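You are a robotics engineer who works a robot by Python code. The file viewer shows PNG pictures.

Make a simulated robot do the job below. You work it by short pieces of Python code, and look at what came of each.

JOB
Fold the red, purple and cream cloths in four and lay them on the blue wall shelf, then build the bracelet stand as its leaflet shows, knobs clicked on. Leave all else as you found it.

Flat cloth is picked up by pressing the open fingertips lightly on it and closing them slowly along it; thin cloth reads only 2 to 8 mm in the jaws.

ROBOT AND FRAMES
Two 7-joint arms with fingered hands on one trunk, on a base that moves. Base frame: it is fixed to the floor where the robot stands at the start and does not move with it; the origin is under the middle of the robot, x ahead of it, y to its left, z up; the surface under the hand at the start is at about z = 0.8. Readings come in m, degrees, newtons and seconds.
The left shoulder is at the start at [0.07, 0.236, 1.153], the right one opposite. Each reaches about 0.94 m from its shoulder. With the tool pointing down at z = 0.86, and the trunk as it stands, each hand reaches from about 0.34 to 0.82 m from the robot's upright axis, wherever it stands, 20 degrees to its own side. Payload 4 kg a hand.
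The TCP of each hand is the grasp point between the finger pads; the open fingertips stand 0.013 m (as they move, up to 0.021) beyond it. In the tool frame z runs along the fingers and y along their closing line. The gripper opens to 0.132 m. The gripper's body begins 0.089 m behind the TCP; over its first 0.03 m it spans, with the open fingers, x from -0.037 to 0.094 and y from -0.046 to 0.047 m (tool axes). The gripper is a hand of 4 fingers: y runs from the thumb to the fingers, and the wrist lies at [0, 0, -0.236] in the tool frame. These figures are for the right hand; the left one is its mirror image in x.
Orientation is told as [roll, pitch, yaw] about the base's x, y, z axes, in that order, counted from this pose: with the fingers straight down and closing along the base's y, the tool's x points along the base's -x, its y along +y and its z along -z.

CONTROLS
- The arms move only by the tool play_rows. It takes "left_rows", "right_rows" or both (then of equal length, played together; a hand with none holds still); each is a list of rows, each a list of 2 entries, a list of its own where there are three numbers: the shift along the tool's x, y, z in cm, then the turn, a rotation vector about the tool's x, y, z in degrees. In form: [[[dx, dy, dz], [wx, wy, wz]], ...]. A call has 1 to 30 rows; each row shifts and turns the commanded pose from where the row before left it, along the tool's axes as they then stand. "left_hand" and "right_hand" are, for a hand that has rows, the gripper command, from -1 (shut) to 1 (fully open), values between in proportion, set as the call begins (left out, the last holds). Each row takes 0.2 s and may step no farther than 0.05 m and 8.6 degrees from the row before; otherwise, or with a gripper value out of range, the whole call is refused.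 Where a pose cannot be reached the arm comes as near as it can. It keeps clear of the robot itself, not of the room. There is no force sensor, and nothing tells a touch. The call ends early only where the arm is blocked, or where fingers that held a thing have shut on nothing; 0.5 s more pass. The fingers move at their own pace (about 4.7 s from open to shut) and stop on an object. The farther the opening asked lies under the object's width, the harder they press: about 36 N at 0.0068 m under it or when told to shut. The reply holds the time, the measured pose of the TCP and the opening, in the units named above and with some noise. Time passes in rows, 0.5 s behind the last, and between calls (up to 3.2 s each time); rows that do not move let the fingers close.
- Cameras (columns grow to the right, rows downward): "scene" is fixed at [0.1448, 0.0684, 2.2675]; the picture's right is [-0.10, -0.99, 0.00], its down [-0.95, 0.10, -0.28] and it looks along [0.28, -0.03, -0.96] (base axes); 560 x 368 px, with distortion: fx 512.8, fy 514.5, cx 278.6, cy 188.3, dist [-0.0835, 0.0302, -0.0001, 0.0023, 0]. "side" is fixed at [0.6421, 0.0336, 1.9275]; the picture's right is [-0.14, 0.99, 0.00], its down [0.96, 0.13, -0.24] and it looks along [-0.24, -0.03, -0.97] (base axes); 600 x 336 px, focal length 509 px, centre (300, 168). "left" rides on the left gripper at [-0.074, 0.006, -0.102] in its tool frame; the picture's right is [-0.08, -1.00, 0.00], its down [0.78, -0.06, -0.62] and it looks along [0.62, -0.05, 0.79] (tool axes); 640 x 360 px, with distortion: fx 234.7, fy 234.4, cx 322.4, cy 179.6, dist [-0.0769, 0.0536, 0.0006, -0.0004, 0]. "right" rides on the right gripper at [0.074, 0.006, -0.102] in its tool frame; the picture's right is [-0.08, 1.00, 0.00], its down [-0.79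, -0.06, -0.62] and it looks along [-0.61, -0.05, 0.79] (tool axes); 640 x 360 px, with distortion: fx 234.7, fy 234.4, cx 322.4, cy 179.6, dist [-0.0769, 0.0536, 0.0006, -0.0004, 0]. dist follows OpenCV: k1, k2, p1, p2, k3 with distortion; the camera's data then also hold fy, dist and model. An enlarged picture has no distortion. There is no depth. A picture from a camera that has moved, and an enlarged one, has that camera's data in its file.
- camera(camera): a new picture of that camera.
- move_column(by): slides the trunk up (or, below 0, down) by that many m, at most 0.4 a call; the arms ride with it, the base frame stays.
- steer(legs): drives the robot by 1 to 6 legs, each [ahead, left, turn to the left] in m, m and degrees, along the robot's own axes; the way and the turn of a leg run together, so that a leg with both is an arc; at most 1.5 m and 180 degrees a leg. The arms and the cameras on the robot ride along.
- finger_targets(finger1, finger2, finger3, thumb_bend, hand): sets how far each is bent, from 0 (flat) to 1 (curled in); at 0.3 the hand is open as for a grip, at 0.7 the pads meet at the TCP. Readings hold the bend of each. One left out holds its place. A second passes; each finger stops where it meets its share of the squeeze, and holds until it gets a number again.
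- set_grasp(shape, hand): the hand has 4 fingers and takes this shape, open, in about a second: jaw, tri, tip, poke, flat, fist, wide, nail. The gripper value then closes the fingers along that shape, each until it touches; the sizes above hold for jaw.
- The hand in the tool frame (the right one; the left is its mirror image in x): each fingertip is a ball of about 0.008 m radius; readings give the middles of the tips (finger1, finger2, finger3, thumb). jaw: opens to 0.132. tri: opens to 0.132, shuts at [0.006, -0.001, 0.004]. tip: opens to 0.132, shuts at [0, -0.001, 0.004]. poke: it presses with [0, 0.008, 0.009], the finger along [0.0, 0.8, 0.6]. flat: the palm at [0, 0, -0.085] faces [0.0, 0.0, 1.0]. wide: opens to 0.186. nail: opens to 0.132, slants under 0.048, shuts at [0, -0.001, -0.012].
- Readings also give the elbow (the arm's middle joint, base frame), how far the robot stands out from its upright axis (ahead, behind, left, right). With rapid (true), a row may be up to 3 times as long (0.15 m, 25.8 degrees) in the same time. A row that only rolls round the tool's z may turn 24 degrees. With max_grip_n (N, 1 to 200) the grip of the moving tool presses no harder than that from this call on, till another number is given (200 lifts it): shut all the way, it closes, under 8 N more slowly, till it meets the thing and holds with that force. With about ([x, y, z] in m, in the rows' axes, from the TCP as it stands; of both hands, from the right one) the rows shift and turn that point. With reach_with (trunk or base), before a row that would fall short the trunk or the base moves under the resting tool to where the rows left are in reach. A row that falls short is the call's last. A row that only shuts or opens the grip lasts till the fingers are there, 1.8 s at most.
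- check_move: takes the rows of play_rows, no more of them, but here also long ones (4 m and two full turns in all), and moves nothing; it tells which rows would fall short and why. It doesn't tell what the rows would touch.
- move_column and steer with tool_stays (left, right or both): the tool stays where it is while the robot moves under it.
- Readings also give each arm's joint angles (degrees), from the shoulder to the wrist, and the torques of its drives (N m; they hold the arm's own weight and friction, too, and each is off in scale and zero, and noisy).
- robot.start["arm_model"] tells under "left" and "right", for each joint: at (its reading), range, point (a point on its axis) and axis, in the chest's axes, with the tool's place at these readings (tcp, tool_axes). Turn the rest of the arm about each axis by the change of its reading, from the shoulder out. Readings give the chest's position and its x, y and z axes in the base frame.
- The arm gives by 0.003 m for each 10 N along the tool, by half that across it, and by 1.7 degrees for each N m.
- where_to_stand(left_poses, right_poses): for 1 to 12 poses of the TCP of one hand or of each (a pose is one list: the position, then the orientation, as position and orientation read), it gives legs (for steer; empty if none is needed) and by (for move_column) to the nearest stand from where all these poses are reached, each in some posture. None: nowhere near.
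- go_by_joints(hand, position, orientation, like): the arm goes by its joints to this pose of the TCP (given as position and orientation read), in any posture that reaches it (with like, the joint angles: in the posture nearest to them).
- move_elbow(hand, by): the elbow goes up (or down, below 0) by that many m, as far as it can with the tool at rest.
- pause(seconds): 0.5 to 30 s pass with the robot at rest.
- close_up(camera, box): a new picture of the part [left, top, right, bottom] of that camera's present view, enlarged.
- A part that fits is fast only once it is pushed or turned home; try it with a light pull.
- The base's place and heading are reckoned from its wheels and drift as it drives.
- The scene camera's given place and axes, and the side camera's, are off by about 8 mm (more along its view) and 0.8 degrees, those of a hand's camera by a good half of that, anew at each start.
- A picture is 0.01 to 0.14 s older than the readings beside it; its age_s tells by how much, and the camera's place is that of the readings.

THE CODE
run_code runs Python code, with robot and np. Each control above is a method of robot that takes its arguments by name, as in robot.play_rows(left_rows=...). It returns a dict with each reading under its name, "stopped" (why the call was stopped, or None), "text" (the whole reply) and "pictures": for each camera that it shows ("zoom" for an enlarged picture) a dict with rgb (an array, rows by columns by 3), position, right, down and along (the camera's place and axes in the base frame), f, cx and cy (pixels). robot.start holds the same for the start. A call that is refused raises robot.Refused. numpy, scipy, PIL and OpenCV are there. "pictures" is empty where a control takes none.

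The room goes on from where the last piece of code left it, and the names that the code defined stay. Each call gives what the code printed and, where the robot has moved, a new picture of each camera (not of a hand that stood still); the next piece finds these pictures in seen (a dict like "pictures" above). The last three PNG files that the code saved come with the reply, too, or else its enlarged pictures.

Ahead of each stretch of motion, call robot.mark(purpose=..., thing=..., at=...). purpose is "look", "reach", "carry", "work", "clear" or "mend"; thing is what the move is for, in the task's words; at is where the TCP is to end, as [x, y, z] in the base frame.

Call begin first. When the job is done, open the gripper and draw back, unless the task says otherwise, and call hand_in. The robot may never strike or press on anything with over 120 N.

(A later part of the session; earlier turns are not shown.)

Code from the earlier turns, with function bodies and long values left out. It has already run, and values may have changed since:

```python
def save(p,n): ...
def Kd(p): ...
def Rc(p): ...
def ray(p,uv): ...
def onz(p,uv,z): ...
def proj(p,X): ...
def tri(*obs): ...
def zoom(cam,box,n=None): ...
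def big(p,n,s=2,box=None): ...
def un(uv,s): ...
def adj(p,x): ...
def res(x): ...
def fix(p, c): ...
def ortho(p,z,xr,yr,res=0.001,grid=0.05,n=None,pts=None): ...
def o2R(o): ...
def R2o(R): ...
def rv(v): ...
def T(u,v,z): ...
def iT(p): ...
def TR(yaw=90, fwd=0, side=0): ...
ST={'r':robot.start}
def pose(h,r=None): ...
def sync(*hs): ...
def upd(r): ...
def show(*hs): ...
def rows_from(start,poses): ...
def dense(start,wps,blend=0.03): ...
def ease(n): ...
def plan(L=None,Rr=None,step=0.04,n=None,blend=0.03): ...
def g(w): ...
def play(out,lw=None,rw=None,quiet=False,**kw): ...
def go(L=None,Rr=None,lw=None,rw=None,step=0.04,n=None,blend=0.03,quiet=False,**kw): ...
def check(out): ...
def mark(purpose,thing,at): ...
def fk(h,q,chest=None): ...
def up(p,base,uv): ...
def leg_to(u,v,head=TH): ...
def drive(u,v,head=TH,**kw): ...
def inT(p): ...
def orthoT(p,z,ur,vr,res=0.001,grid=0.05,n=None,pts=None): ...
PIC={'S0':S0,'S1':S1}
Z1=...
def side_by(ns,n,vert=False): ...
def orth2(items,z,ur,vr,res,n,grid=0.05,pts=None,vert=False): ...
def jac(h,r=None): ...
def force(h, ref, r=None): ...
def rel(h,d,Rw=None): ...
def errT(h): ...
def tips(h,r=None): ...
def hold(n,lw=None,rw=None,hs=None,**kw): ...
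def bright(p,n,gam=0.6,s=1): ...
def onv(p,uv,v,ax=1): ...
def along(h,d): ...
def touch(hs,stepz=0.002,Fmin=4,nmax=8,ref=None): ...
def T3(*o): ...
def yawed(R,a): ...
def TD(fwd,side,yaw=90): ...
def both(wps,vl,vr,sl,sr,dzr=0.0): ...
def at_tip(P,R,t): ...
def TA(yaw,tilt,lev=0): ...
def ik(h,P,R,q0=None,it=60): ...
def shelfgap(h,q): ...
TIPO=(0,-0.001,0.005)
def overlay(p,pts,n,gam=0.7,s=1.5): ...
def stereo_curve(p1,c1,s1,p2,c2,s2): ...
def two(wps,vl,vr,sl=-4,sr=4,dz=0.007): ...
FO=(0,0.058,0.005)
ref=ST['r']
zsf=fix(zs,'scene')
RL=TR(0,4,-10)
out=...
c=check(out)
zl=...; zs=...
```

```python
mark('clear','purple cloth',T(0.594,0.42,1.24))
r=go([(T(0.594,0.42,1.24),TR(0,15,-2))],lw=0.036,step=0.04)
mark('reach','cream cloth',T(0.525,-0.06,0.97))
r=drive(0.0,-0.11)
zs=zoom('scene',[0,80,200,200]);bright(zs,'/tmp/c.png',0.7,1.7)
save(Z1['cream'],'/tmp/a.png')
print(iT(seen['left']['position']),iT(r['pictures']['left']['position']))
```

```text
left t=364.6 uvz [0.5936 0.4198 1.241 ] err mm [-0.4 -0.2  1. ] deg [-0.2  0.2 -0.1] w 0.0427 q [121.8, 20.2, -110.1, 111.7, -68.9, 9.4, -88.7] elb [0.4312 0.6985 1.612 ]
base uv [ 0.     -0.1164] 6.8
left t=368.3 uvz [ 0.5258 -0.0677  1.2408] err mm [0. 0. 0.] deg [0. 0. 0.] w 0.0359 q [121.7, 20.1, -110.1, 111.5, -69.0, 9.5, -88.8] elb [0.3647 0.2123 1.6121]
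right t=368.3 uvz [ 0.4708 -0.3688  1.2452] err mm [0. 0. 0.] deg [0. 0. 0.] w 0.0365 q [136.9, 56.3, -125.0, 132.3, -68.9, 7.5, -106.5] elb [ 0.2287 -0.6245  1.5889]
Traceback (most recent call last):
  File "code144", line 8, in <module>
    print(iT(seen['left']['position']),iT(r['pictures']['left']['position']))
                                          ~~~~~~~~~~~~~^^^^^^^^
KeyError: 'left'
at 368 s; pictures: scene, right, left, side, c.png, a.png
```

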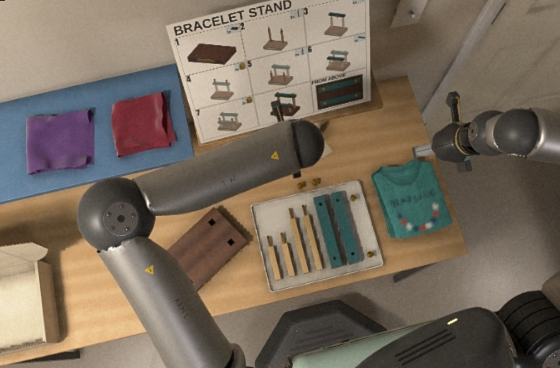

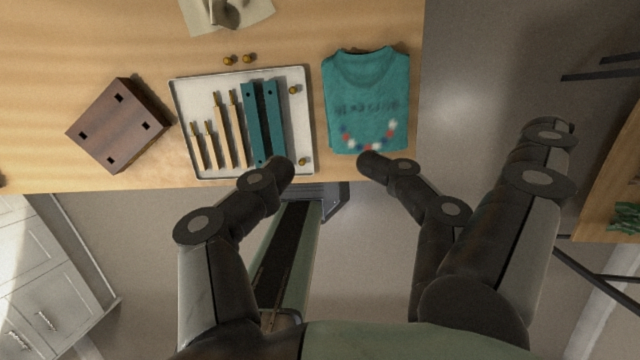

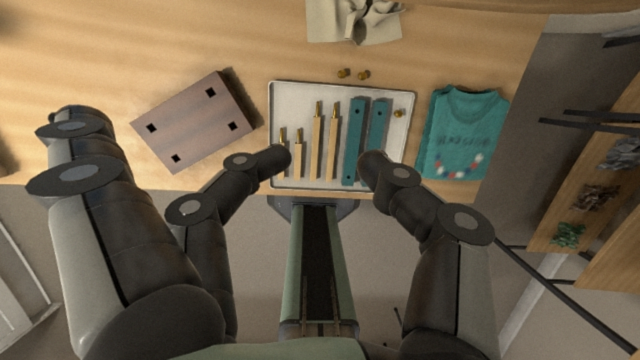

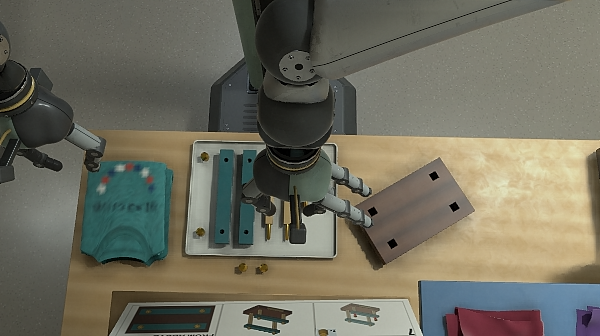

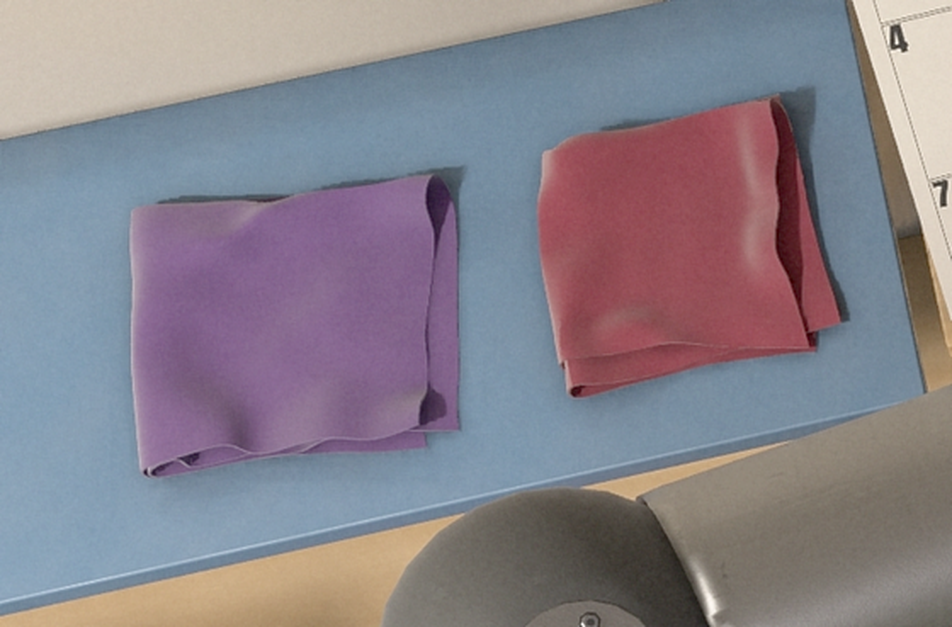

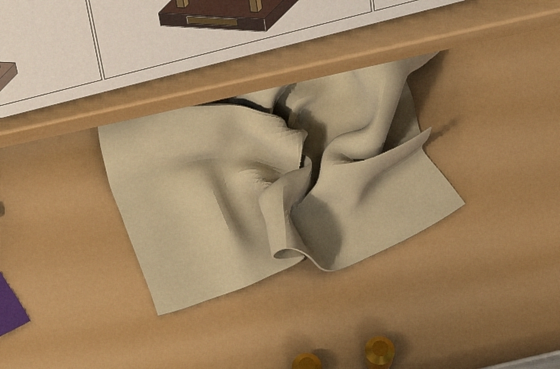

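```python
r=upd(robot.move_column(by=-0.27));sync();show()
zl=zoom('left',[250,0,500,140]);bright(zl,'/tmp/a.png',0.7,1.5)
zs=zoom('scene',[240,110,360,200]);bright(zs,'/tmp/b.png',0.8,1.7)
zr=zoom('right',[0,0,260,150]);bright(zr,'/tmp/c.png',0.7,1.5)
```

```text
left t=372.2 uvz [ 0.5254 -0.0657  0.9715] err mm [0. 0. 0.] deg [0. 0. 0.] w 0.0359 q [121.7, 20.1, -110.0, 111.4, -69.1, 9.6, -88.9] elb [0.3649 0.2131 1.3422]
right t=372.2 uvz [ 0.4706 -0.3671  0.9759] err mm [0. 0. 0.] deg [0. 0. 0.] w 0.0365 q [136.8, 56.3, -124.9, 132.1, -69.0, 7.6, -106.6] elb [ 0.2297 -0.6245  1.3179]
at 372 s; pictures: scene, right, left, side, a.png, b.png, c.png
```

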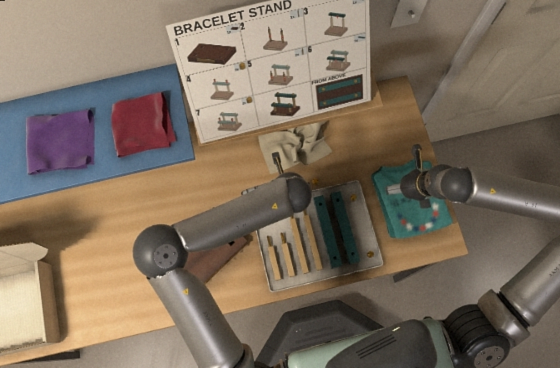

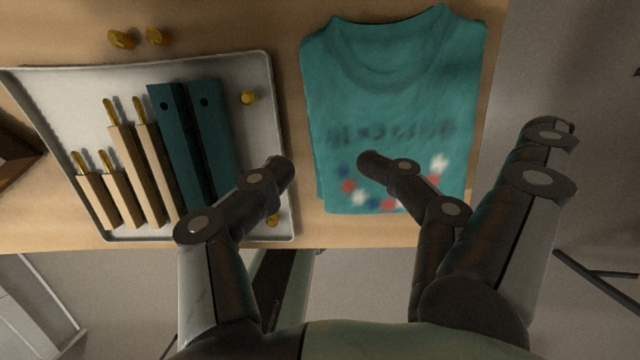

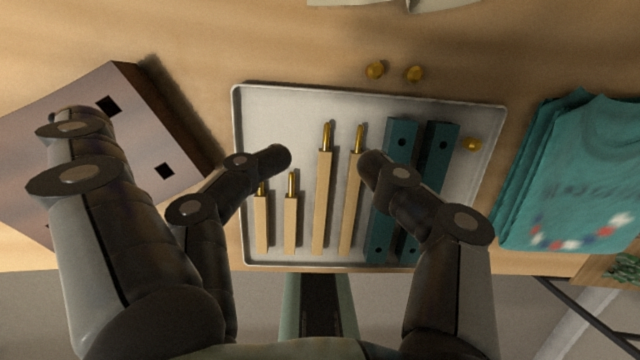

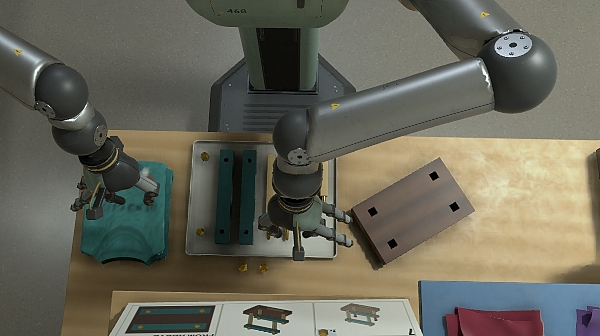

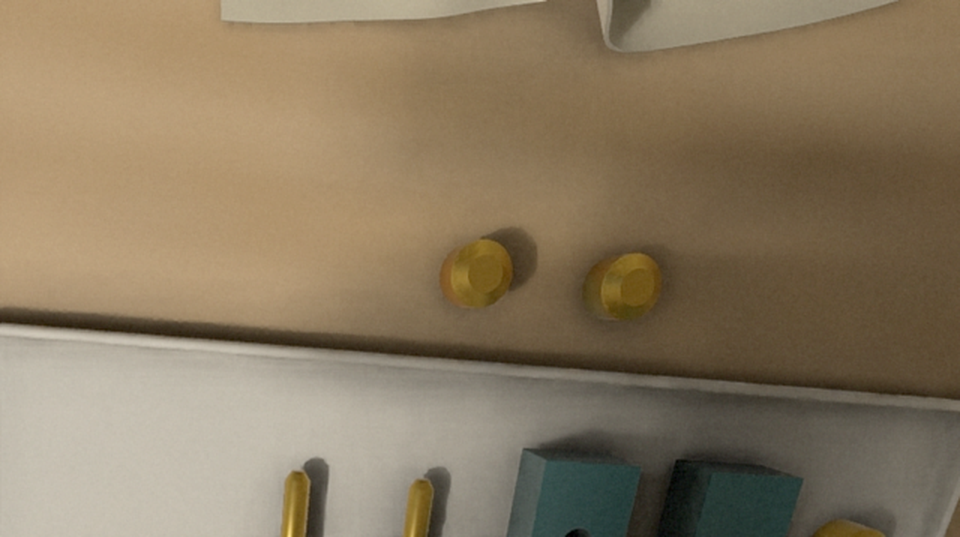

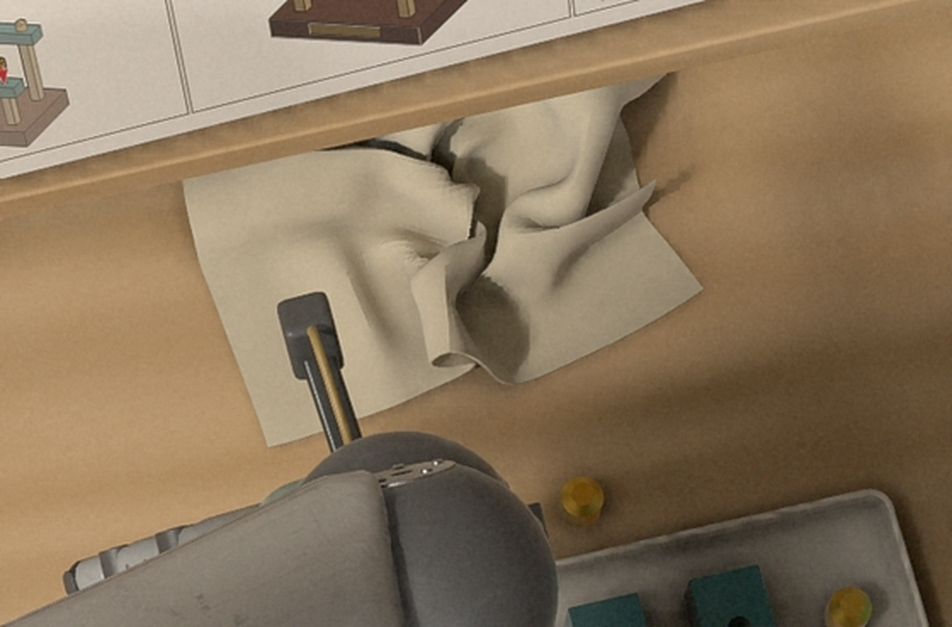

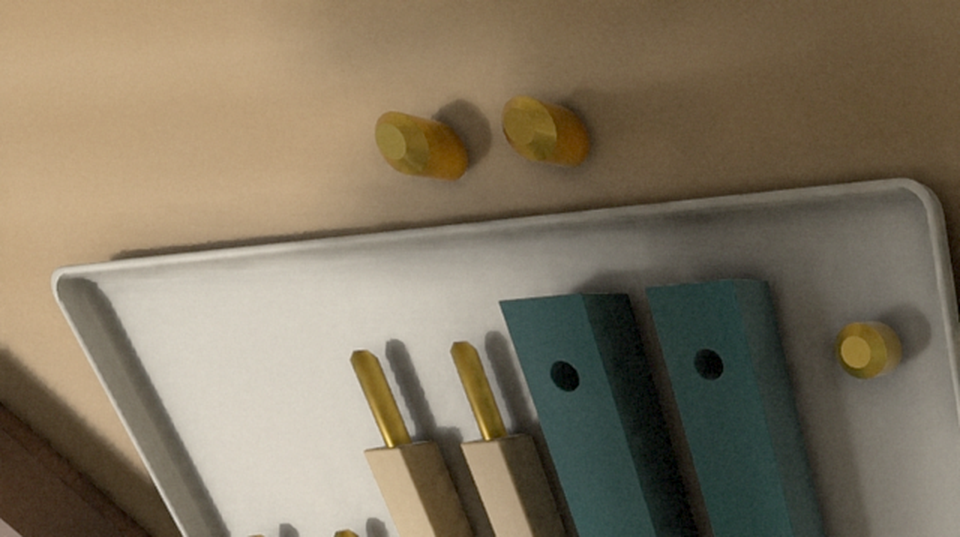

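```python
PIC['C0']=dict(seen);PIC['C0z']=dict(l=zl,r=zr,s=zs)
zsf=fix(zs,'scene')
for uv in((269,446),(200,260),(400,402),(703,290),(645,210),(610,345),(515,383)): print('sc',uv,iT(onz(zsf,un(uv,1.7),0.803)))
for uv in((222,20),(545,2),(895,2),(620,51)): print('L',uv,iT(onz(zl,un(uv,1.5),0.803)))
RL=TA(2,14,-1.0);RR=TA(200,-13,-0.6)
out=plan([(T(0.60,-0.068,0.875),TA(2,18,-1)),at_tip((0.656,-0.074,0.826),RL,TIPO)],[(T(0.59,-0.27,0.89),TA(192,-18)),at_tip((0.669,-0.211,0.831),RR,TIPO)],step=0.035)
c=check(out)
for h in('left','right'):
    q,n=ik(h,*out[h][-1]);print(h,q.round(),shelfgap(h,q))
```

```text
sc (269, 446) [ 0.6411 -0.0428  0.803 ]
sc (200, 260) [ 0.7317 -0.0328  0.803 ]
sc (400, 402) [ 0.6477 -0.1025  0.803 ]
sc (703, 290) [ 0.6677 -0.2435  0.803 ]
sc (645, 210) [ 0.71   -0.2284  0.803 ]
sc (610, 345) [ 0.6523 -0.1975  0.803 ]
sc (515, 383) [ 0.6448 -0.153   0.803 ]
L (222, 20) [ 0.6413 -0.0508  0.803 ]
L (545, 2) [ 0.6529 -0.1378  0.803 ]
L (895, 2) [ 0.6616 -0.2358  0.803 ]
L (620, 51) [ 0.6439 -0.1611  0.803 ]
every row is in reach
left fingertips at the last pose, as now bent (base frame): [[0.663, 0.111, 0.846], [0.657, 0.031, 0.825], [0.619, 0.105, 0.834], [0.665, -0.021, 0.828]]
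right fingertips at the last pose, as now bent (base frame): [[0.755, -0.213, 0.851], [0.703, -0.152, 0.83], [0.714, -0.232, 0.841], [0.678, -0.105, 0.832]]
left [ 104.    7. -122.   77.  -58.    7. -107.] {'j6': np.float64(0.067), 'j5': np.float64(0.079), 'fore': np.float64(0.079), 'P5': array([ 0.566, -0.072,  1.136]), 'P6': array([ 0.594, -0.07 ,  1.062]), 'elb': array([0.414, 0.139, 1.242])}
right [ 107.   15. -127.   78.  -50.   13. -133.] {'j6': np.float64(0.047), 'j5': np.float64(0.062), 'fore': np.float64(0.062), 'P5': array([ 0.583, -0.232,  1.139]), 'P6': array([ 0.616, -0.232,  1.068]), 'elb': array([ 0.403, -0.415,  1.255])}
at 372 s; pictures: scene, side
```

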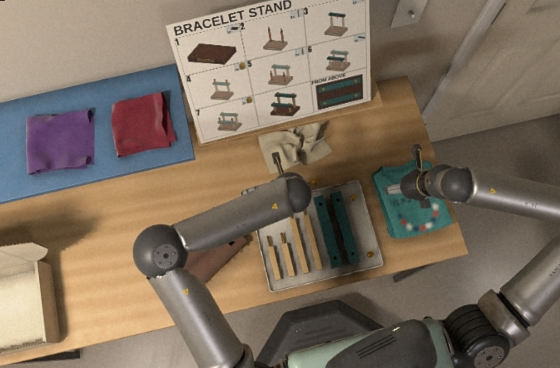

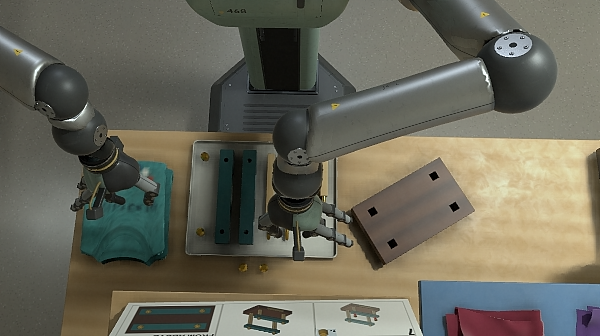

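```python
RL=TA(3,14,-1.0);RR=TA(199,-17,-0.6)
out=plan([(T(0.60,-0.074,0.875),TA(2,18,-1)),at_tip((0.657,-0.0815,0.826),RL,TIPO)],[(T(0.59,-0.275,0.89),TA(192,-19)),at_tip((0.669,-0.218,0.831),RR,TIPO)],step=0.035)
c=check(out)
for h in('left','right'):
    q,n=ik(h,*out[h][-1]);print(h,q.round(),shelfgap(h,q))
mark('reach','cream cloth',T(0.657,-0.082,0.815))
if c.startswith('every'):
    r=play(out,lw=0.034,rw=0.034)
    t=tips('left');print(t);zl=zoom('left',[200,80,440,240])
    overlay(zl,[(t[1],'red'),(t[3],'red'),((t[1][0],t[1][1],0.802),'lime'),((t[3][0],t[3][1],0.802),'lime')],'/tmp/a.png')
    t=tips('right');print(t);zr=zoom('right',[200,80,440,240])
    overlay(zr,[(t[1],'red'),(t[3],'red'),((t[1][0],t[1][1],0.807),'lime'),((t[3][0],t[3][1],0.807),'lime')],'/tmp/b.png')
```

```text
every row is in reach
left fingertips at the last pose, as now bent (base frame): [[0.663, 0.103, 0.845], [0.658, 0.024, 0.825], [0.619, 0.096, 0.834], [0.667, -0.028, 0.828]]
right fingertips at the last pose, as now bent (base frame): [[0.753, -0.221, 0.852], [0.703, -0.16, 0.83], [0.713, -0.24, 0.839], [0.68, -0.112, 0.832]]
left [ 104.    6. -122.   75.  -59.    7. -105.] {'j6': np.float64(0.066), 'j5': np.float64(0.078), 'fore': np.float64(0.078), 'P5': array([ 0.567, -0.081,  1.135]), 'P6': array([ 0.595, -0.079,  1.062]), 'elb': array([0.414, 0.131, 1.241])}
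right [ 107.   19. -127.   84.  -48.    7. -131.] {'j6': np.float64(0.061), 'j5': np.float64(0.075), 'fore': np.float64(0.075), 'P5': array([ 0.57 , -0.248,  1.136]), 'P6': array([ 0.6  , -0.244,  1.063]), 'elb': array([ 0.398, -0.437,  1.256])}
left t=375.3 uvz [ 0.6566 -0.082   0.8302] err mm [ 0.9 -1.6 -0.6] deg [0.2 0.  0. ] w 0.0343 q [103.3, 5.9, -120.9, 75.1, -59.5, 6.7, -105.7] elb [0.4149 0.1294 1.2381]
right t=375.3 uvz [ 0.6692 -0.2204  0.8343] err mm [ 1.3 -0.9 -1.5] deg [ 0.  -0.  -0.2] w 0.0329 q [106.7, 19.0, -125.9, 83.8, -48.9, 6.4, -131.8] elb [ 0.3984 -0.4388  1.2531]
[[ 0.6706  0.0212  0.8458]
 [ 0.6562 -0.0571  0.8254]
 [ 0.6263  0.0188  0.8349]
 [ 0.6582 -0.109   0.8278]]
[[ 0.7204 -0.3126  0.8522]
 [ 0.6782 -0.2423  0.8284]
 [ 0.6778 -0.3254  0.8366]
 [ 0.6614 -0.1935  0.8305]]
at 375 s; pictures: scene, right, left, side, a.png, b.png
```

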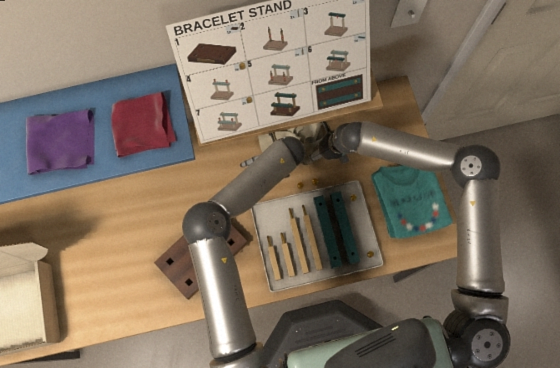

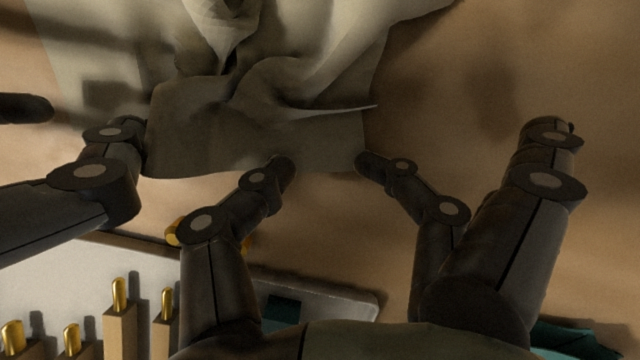

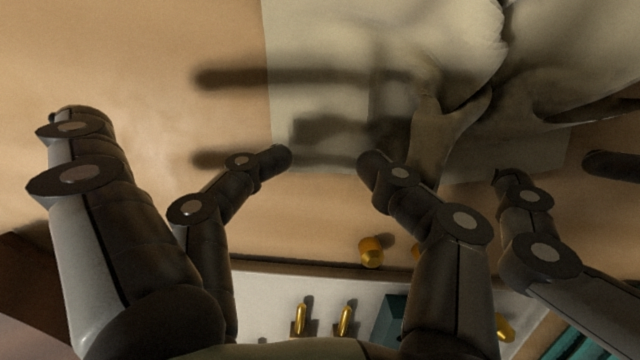

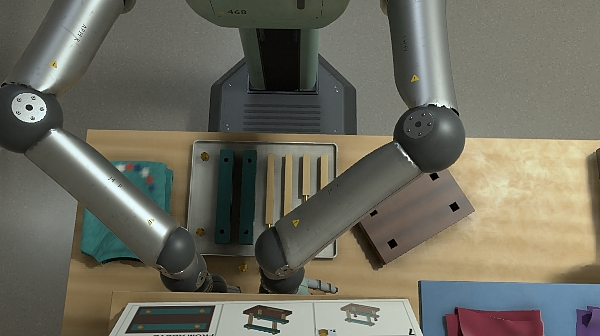

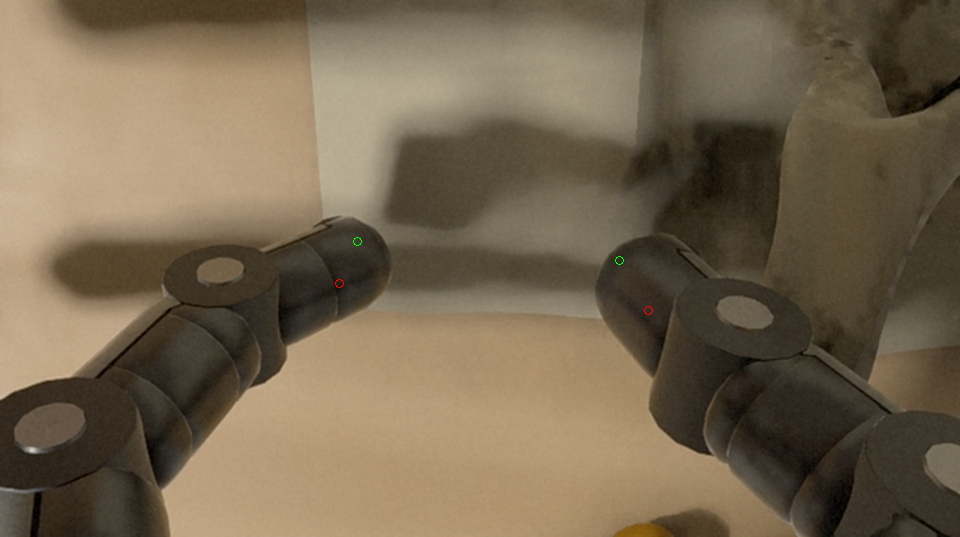

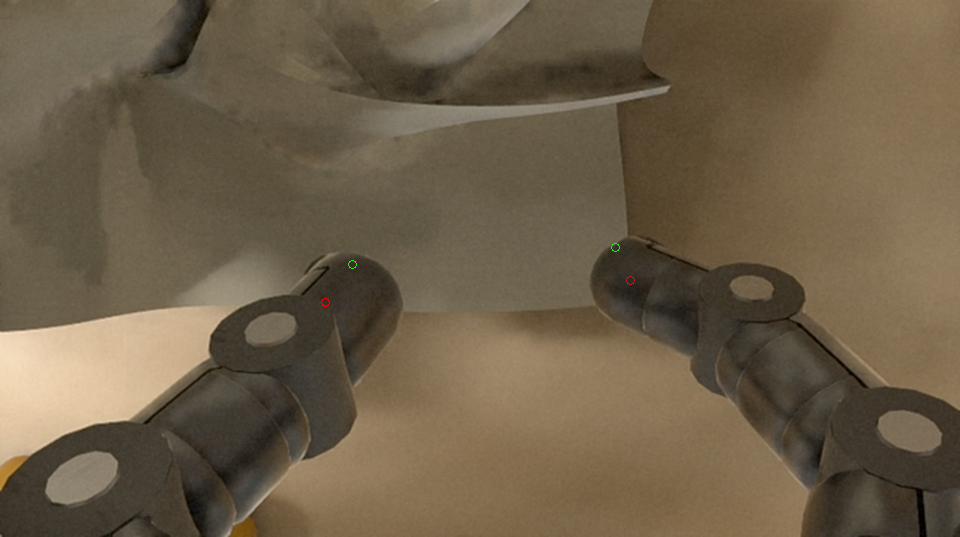

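```python
ref=ST['r'];RL=TA(3,14,-0.7)
r=go([at_tip((0.6565,-0.079,0.8070),RL,TIPO)],[at_tip((0.668,-0.2155,0.8130),RR,TIPO)],step=0.008)
for h in('left','right'): print(h,tips(h)[[1,3]],force(h,ref))
zl=zoom('left',[200,80,440,240]);bright(zl,'/tmp/a.png',0.7,1.5)
zr=zoom('right',[200,80,440,240]);bright(zr,'/tmp/b.png',0.7,1.5)
```

```text
left t=376.4 uvz [ 0.6564 -0.0795  0.8144] err mm [ 1.2 -1.5  2.6] deg [-0.  -0.3 -0. ] w 0.0351 q [101.6, 5.9, -121.7, 74.5, -58.3, 5.4, -106.0] elb [0.4169 0.1302 1.2281]
right t=376.4 uvz [ 0.6687 -0.2182  0.8207] err mm [ 1.7 -1.2  2.9] deg [ 0.1 -0.4 -0.3] w 0.0335 q [105.0, 18.5, -126.2, 83.0, -47.9, 5.2, -131.8] elb [ 0.4007 -0.4361  1.2438]
left [[ 0.6565 -0.0552  0.8092]
 [ 0.658  -0.1065  0.8121]] [0.1172 0.3802 6.9601]
right [[ 0.6781 -0.2409  0.8152]
 [ 0.661  -0.1925  0.817 ]] [ 0.1091 -0.8158  6.6463]
at 376 s; pictures: scene, right, left, side, a.png, b.png
```

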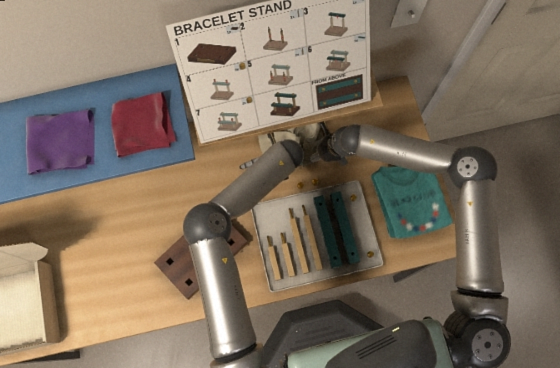

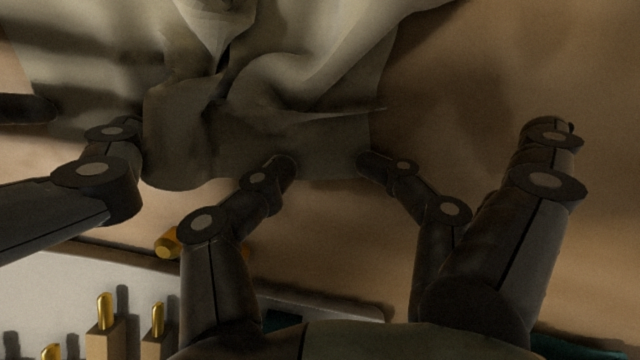

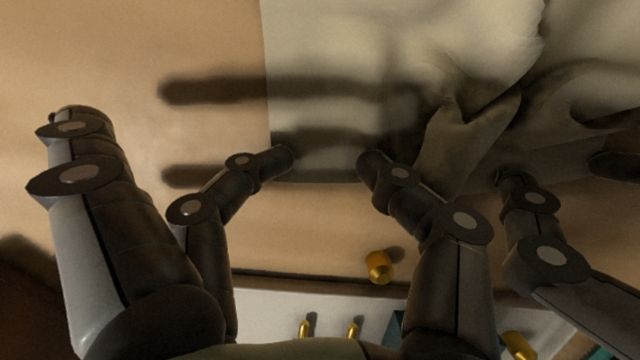

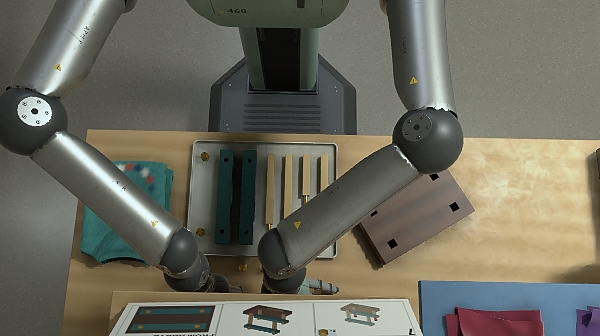

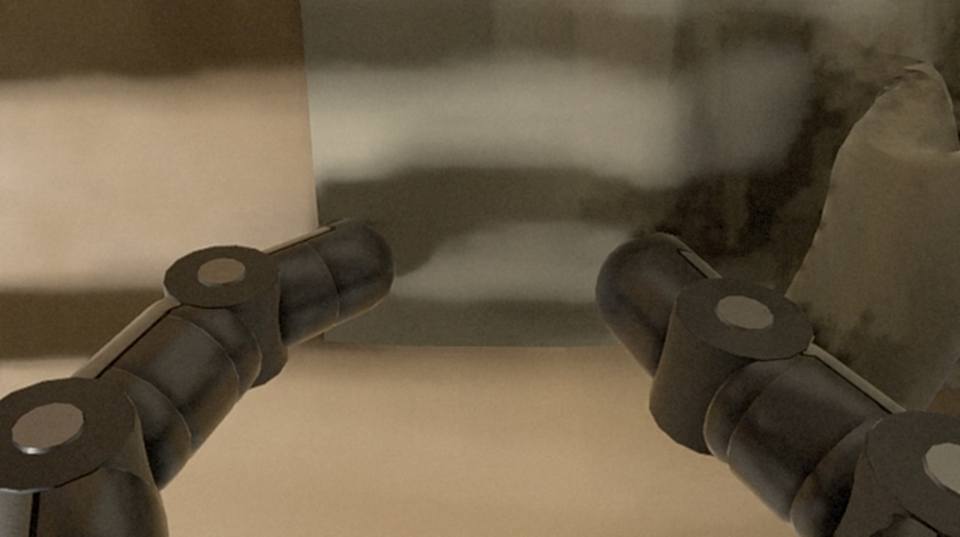

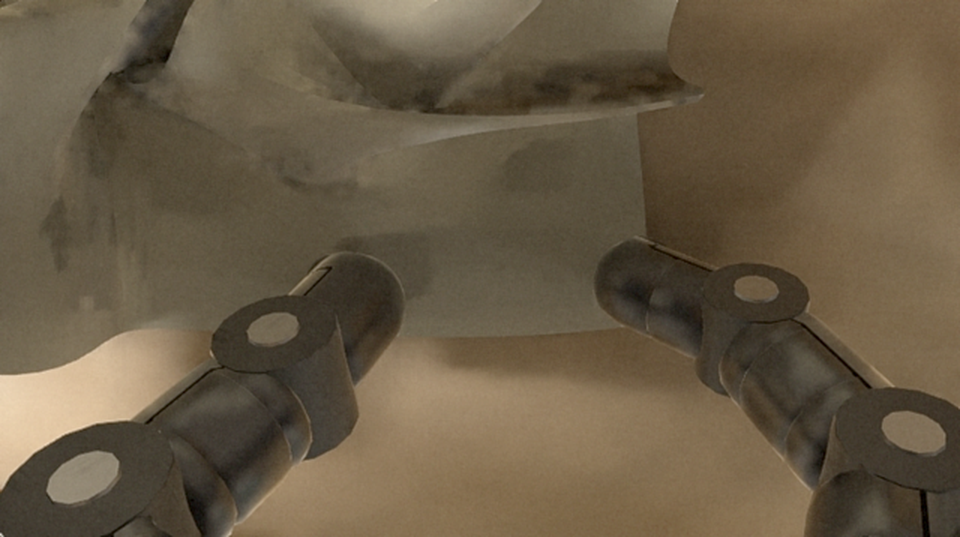

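```python
r=play({h:[rel(h,[0,0,-0.0008])]*8 for h in('left','right')},lw=0.0,rw=0.0,max_grip_n=20)
for h in('left','right'): print(h,tips(h)[[1,3]],force(h,ref),r[h+'_bend'])
zl=zoom('left',[200,80,440,240]);bright(zl,'/tmp/a.png',0.7,1.5)
zr=zoom('right',[200,80,440,240]);bright(zr,'/tmp/b.png',0.7,1.5)
```

```text
left t=380.1 uvz [ 0.6558 -0.0799  0.8138] err mm [ 0.6 -1.9  2.8] deg [-0.1 -0.2 -0. ] w 0.007 q [101.5, 5.7, -121.7, 74.1, -58.3, 5.6, -106.1] elb [0.4169 0.1293 1.2272]
right t=380.1 uvz [ 0.6685 -0.2163  0.8217] err mm [1.6 0.7 4.7] deg [ 0.2 -0.4 -0.2] w 0.0 q [105.0, 18.4, -126.1, 82.9, -47.8, 5.4, -131.9] elb [ 0.4012 -0.4351  1.2439]
left [[ 0.6562 -0.0749  0.8112]
 [ 0.6565 -0.0914  0.8121]] [-0.1644 -0.559   6.8267] [0.27, 0.72, 0.22, 0.67]
right [[ 0.6731 -0.222   0.8157]
 [ 0.6659 -0.2057  0.8176]] [-0.4576  2.5058  8.7265] [0.26, 0.7, 0.23, 0.7]
at 380 s; pictures: scene, right, left, side, a.png, b.png
```

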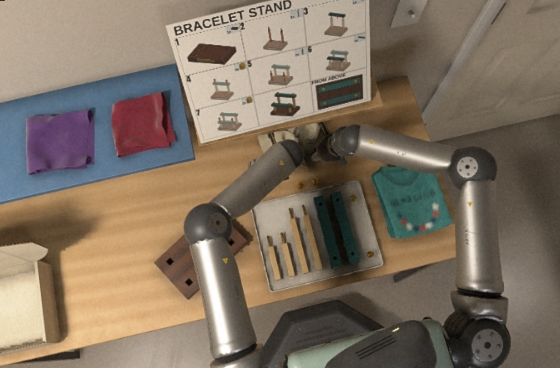

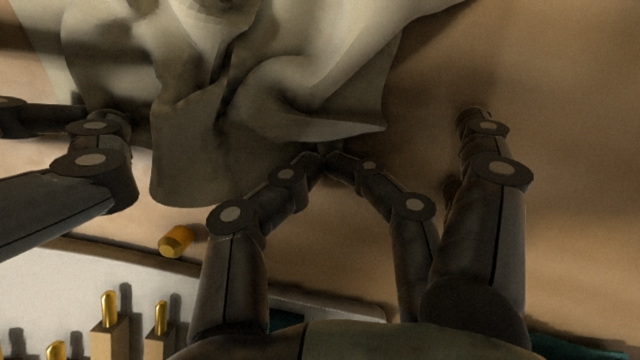

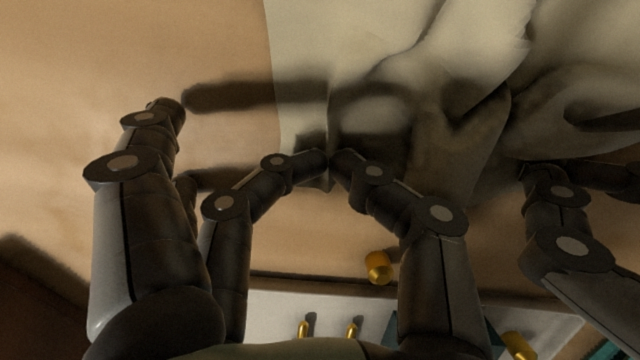

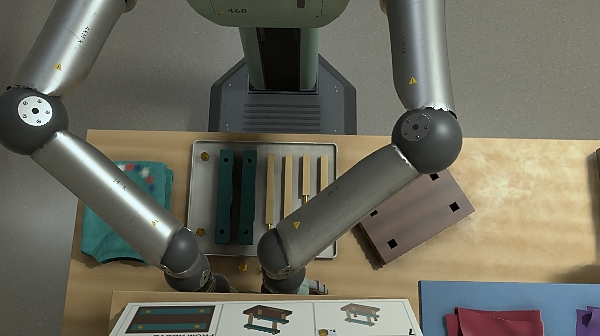

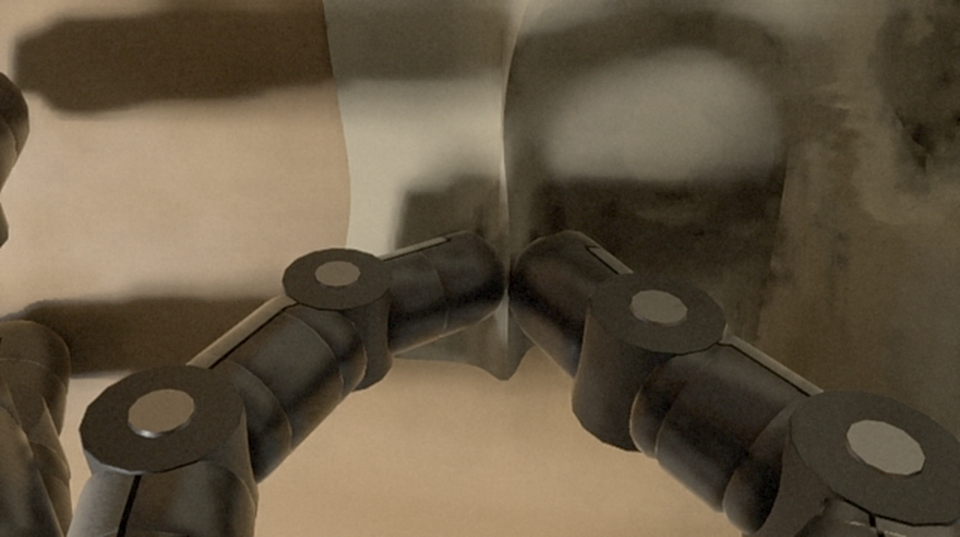

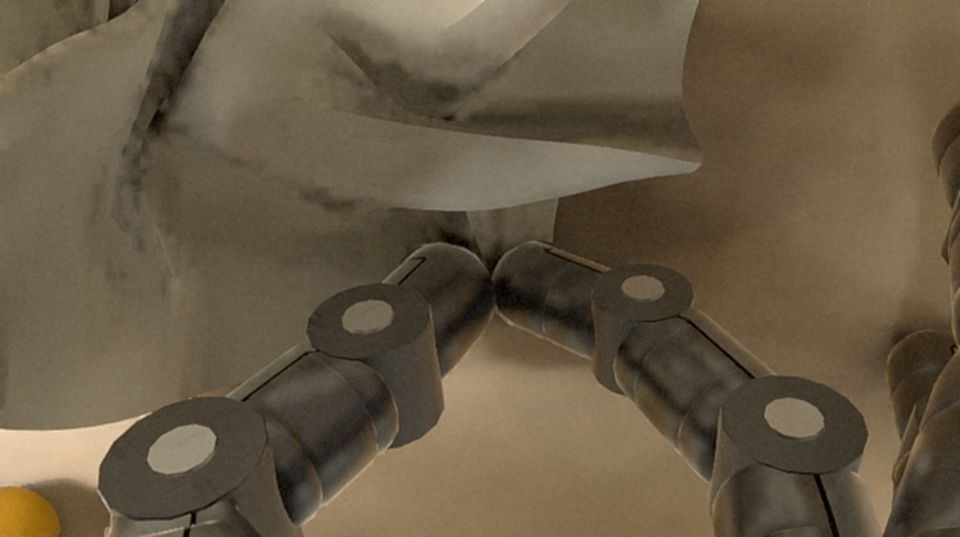

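```python
mark('carry','cream cloth',T(0.535,0.19,1.13))
r=go([rel('left',[0,0,0.012]),(T(0.652,-0.068,0.84),TR(2,19,-3))],[rel('right',[0,0,0.012]),(T(0.664,-0.214,0.845),TA(196,-21))],step=0.012,blend=0.006)
for h in('left','right'): print(h,tips(h)[[1,3]],r[h+'_bend'])
zl=zoom('left',[200,60,640,290]);bright(zl,'/tmp/a.png',0.7,1.5)
zr=zoom('right',[200,80,440,240]);bright(zr,'/tmp/b.png',0.7,1.5)
```

```text
left t=381.5 uvz [ 0.6522 -0.0691  0.8396] err mm [ 0.2 -1.1 -0.4] deg [-0.3  0.1 -0.2] w 0.0065 q [104.7, 12.7, -120.1, 85.2, -55.7, -0.9, -103.8] elb [0.4099 0.1703 1.247 ]
right t=381.5 uvz [ 0.6656 -0.2143  0.8443] err mm [ 1.6 -0.3 -0.7] deg [ 0.1 -0.2 -0.1] w 0.0 q [108.2, 20.1, -125.9, 89.2, -47.9, 0.2, -125.9] elb [ 0.3946 -0.4455  1.2621]
left [[ 0.6545 -0.0634  0.836 ]
 [ 0.6528 -0.0807  0.8386]] [0.27, 0.71, 0.26, 0.67]
right [[ 0.6703 -0.2203  0.8386]
 [ 0.6639 -0.2036  0.8402]] [0.27, 0.7, 0.26, 0.7]
at 382 s; pictures: scene, right, left, side, a.png, b.png
```

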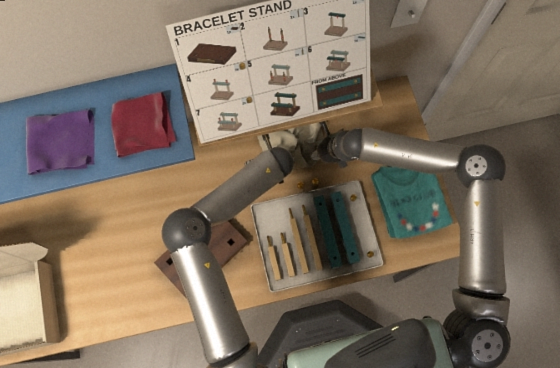

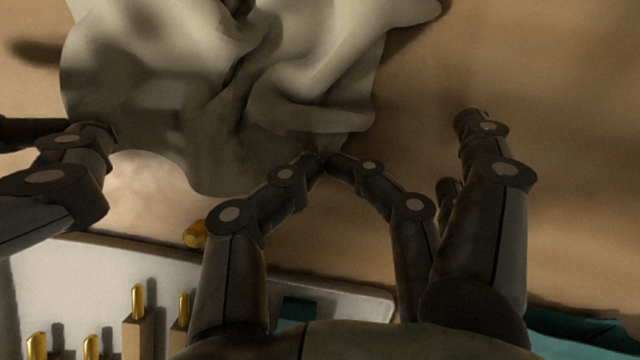

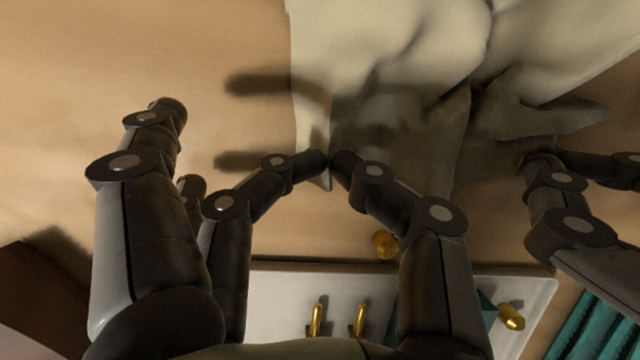

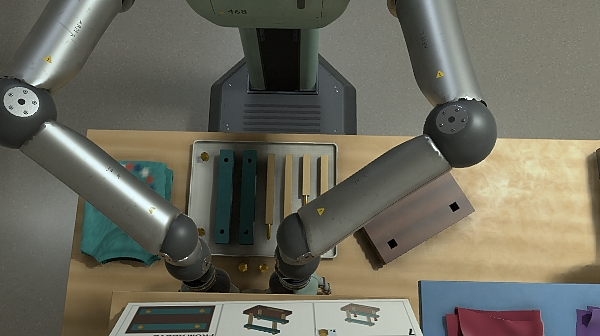

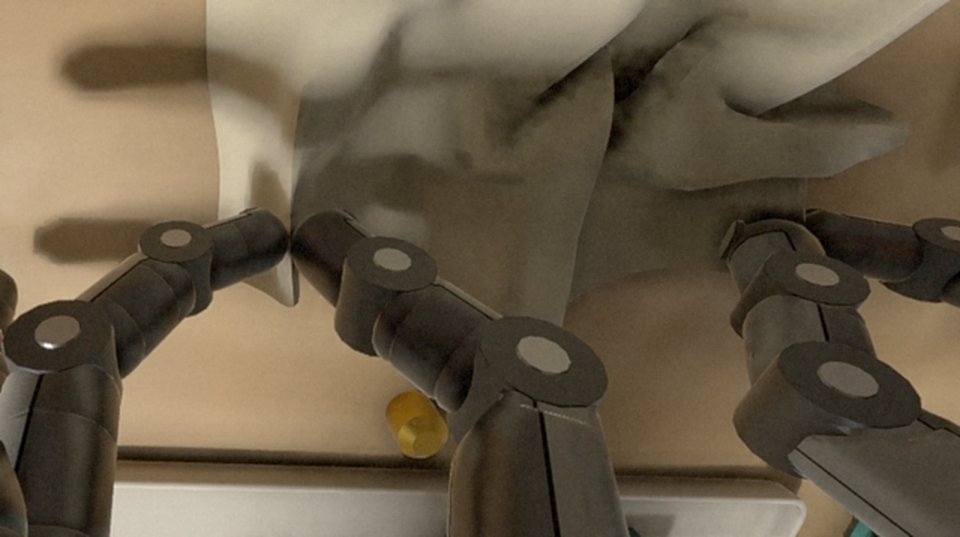

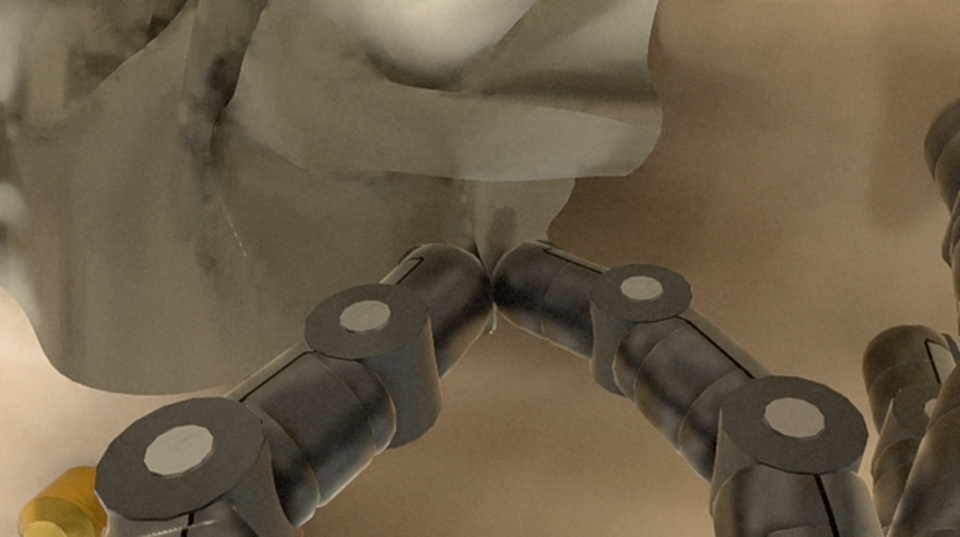

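```python
W=[(0.654,0.02,0.855,21,0.160),(0.648,0.125,0.862,22,0.170),(0.60,0.18,0.89,25,0.172),(0.55,0.19,0.935,26,0.172),(0.527,0.19,0.99,26,0.172),(0.526,0.19,1.06,22,0.172),(0.535,0.19,1.13,18,0.172)]
L=[(T(u,v,z),TR(0,f,-4)) for u,v,z,f,d in W]
Rr=[(T(u+(0.008 if i<2 else 0),v-d,z+0.006),TR(180+(10,5,2,0,0,0,0)[i],f,4)) for i,(u,v,z,f,d) in enumerate(W)]
out=plan(L,Rr,step=0.028,blend=0.025);c=check(out)
q={h:None for h in out}
for i in range(0,len(out['left']),3):
    pl_,Rl=out['left'][i];pr_,Rr_=out['right'][i];s=''
    for h in out:
        q[h],n=ik(h,*out[h][i],q0=q[h]);G=shelfgap(h,q[h]);s+=' %s %.3f %.3f %.3f'%(h[0],G['j6'],G['j5'],G['fore'])
    print(i,iT(pl_).round(3),iT(pr_).round(3),round(np.linalg.norm(pl_-pr_),3),'cam',iT(pl_+Rl@[-0.074,0.006,-0.102]).round(3),s)
```

```text
every row is in reach
left fingertips at the last pose, as now bent (base frame): [[0.522, 0.332, 1.127], [0.509, 0.259, 1.125], [0.478, 0.327, 1.112], [0.51, 0.241, 1.128]]
right fingertips at the last pose, as now bent (base frame): [[0.562, 0.009, 1.133], [0.532, 0.077, 1.129], [0.519, 0.004, 1.119], [0.53, 0.093, 1.132]]
0 [ 0.652 -0.059  0.842] [ 0.664 -0.205  0.847] 0.147 cam [ 0.688 -0.044  0.962]  l 0.083 0.098 0.098 r 0.074 0.094 0.094
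3 [0.654 0.013 0.854] [ 0.662 -0.136  0.861] 0.15 cam [0.687 0.028 0.975]  l 0.083 0.103 0.103 r 0.074 0.101 0.101
6 [0.65  0.093 0.86 ] [ 0.657 -0.06   0.867] 0.153 cam [0.681 0.107 0.981]  l 0.072 0.092 0.092 r 0.080 0.112 0.112
9 [0.618 0.159 0.879] [ 0.612 -0.004  0.89 ] 0.164 cam [0.644 0.174 1.002]  l 0.099 0.130 0.130 r 0.132 0.167 0.167
12 [0.562 0.188 0.924] [0.556 0.017 0.936] 0.171 cam [0.584 0.202 1.047]  l 0.162 0.205 0.205 r 0.194 0.239 0.239
15 [0.528 0.19  0.995] [0.527 0.018 1.006] 0.172 cam [0.55  0.205 1.118]  l 0.211 0.274 0.274 r 0.236 0.300 0.300
18 [0.528 0.19  1.075] [0.528 0.018 1.083] 0.172 cam [0.56  0.204 1.196]  l 0.244 0.321 0.321 r 0.263 0.339 0.339
21 [0.535 0.19  1.13 ] [0.535 0.018 1.136] 0.172 cam [0.574 0.204 1.249]  l 0.277 0.353 0.353 r 0.290 0.369 0.369
at 382 s; pictures: scene, side
```

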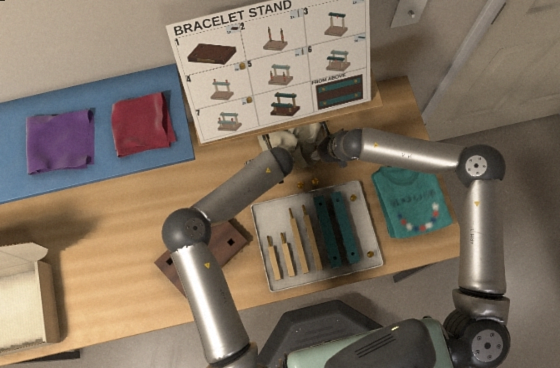

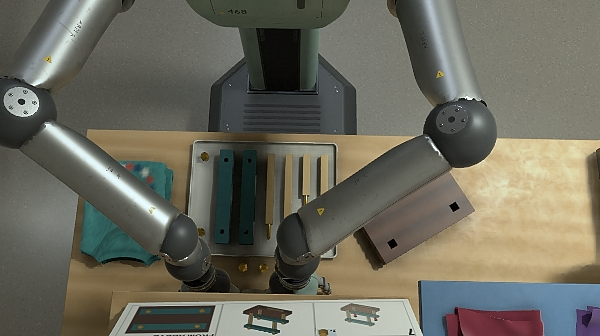

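```python
r=play(out);print(r['left_bend'],r['right_bend'])
zd=zoom('side',[230,170,510,320]);bright(zd,'/tmp/a.png',0.8,1.6)
zs=zoom('scene',[130,120,340,260]);bright(zs,'/tmp/b.png',0.8,1.6)
```

```text
left t=387.1 uvz [0.5348 0.1893 1.1291] err mm [-0.2 -0.7 -0.9] deg [-0.2 -0.2  0.1] w 0.0062 q [150.2, 51.7, -124.2, 109.1, -79.0, 25.5, -125.7] elb [0.2056 0.3778 1.3709]
right t=387.1 uvz [0.5358 0.0174 1.1348] err mm [ 0.8 -0.6 -1.2] deg [-0.1 -0.2  0.1] w 0.0 q [139.4, -8.6, -108.2, 78.4, -68.9, 34.7, -89.3] elb [ 0.2995 -0.2686  1.4261]
[0.27, 0.71, 0.26, 0.67] [0.27, 0.7, 0.26, 0.7]
at 388 s; pictures: scene, right, left, side, a.png, b.png
```

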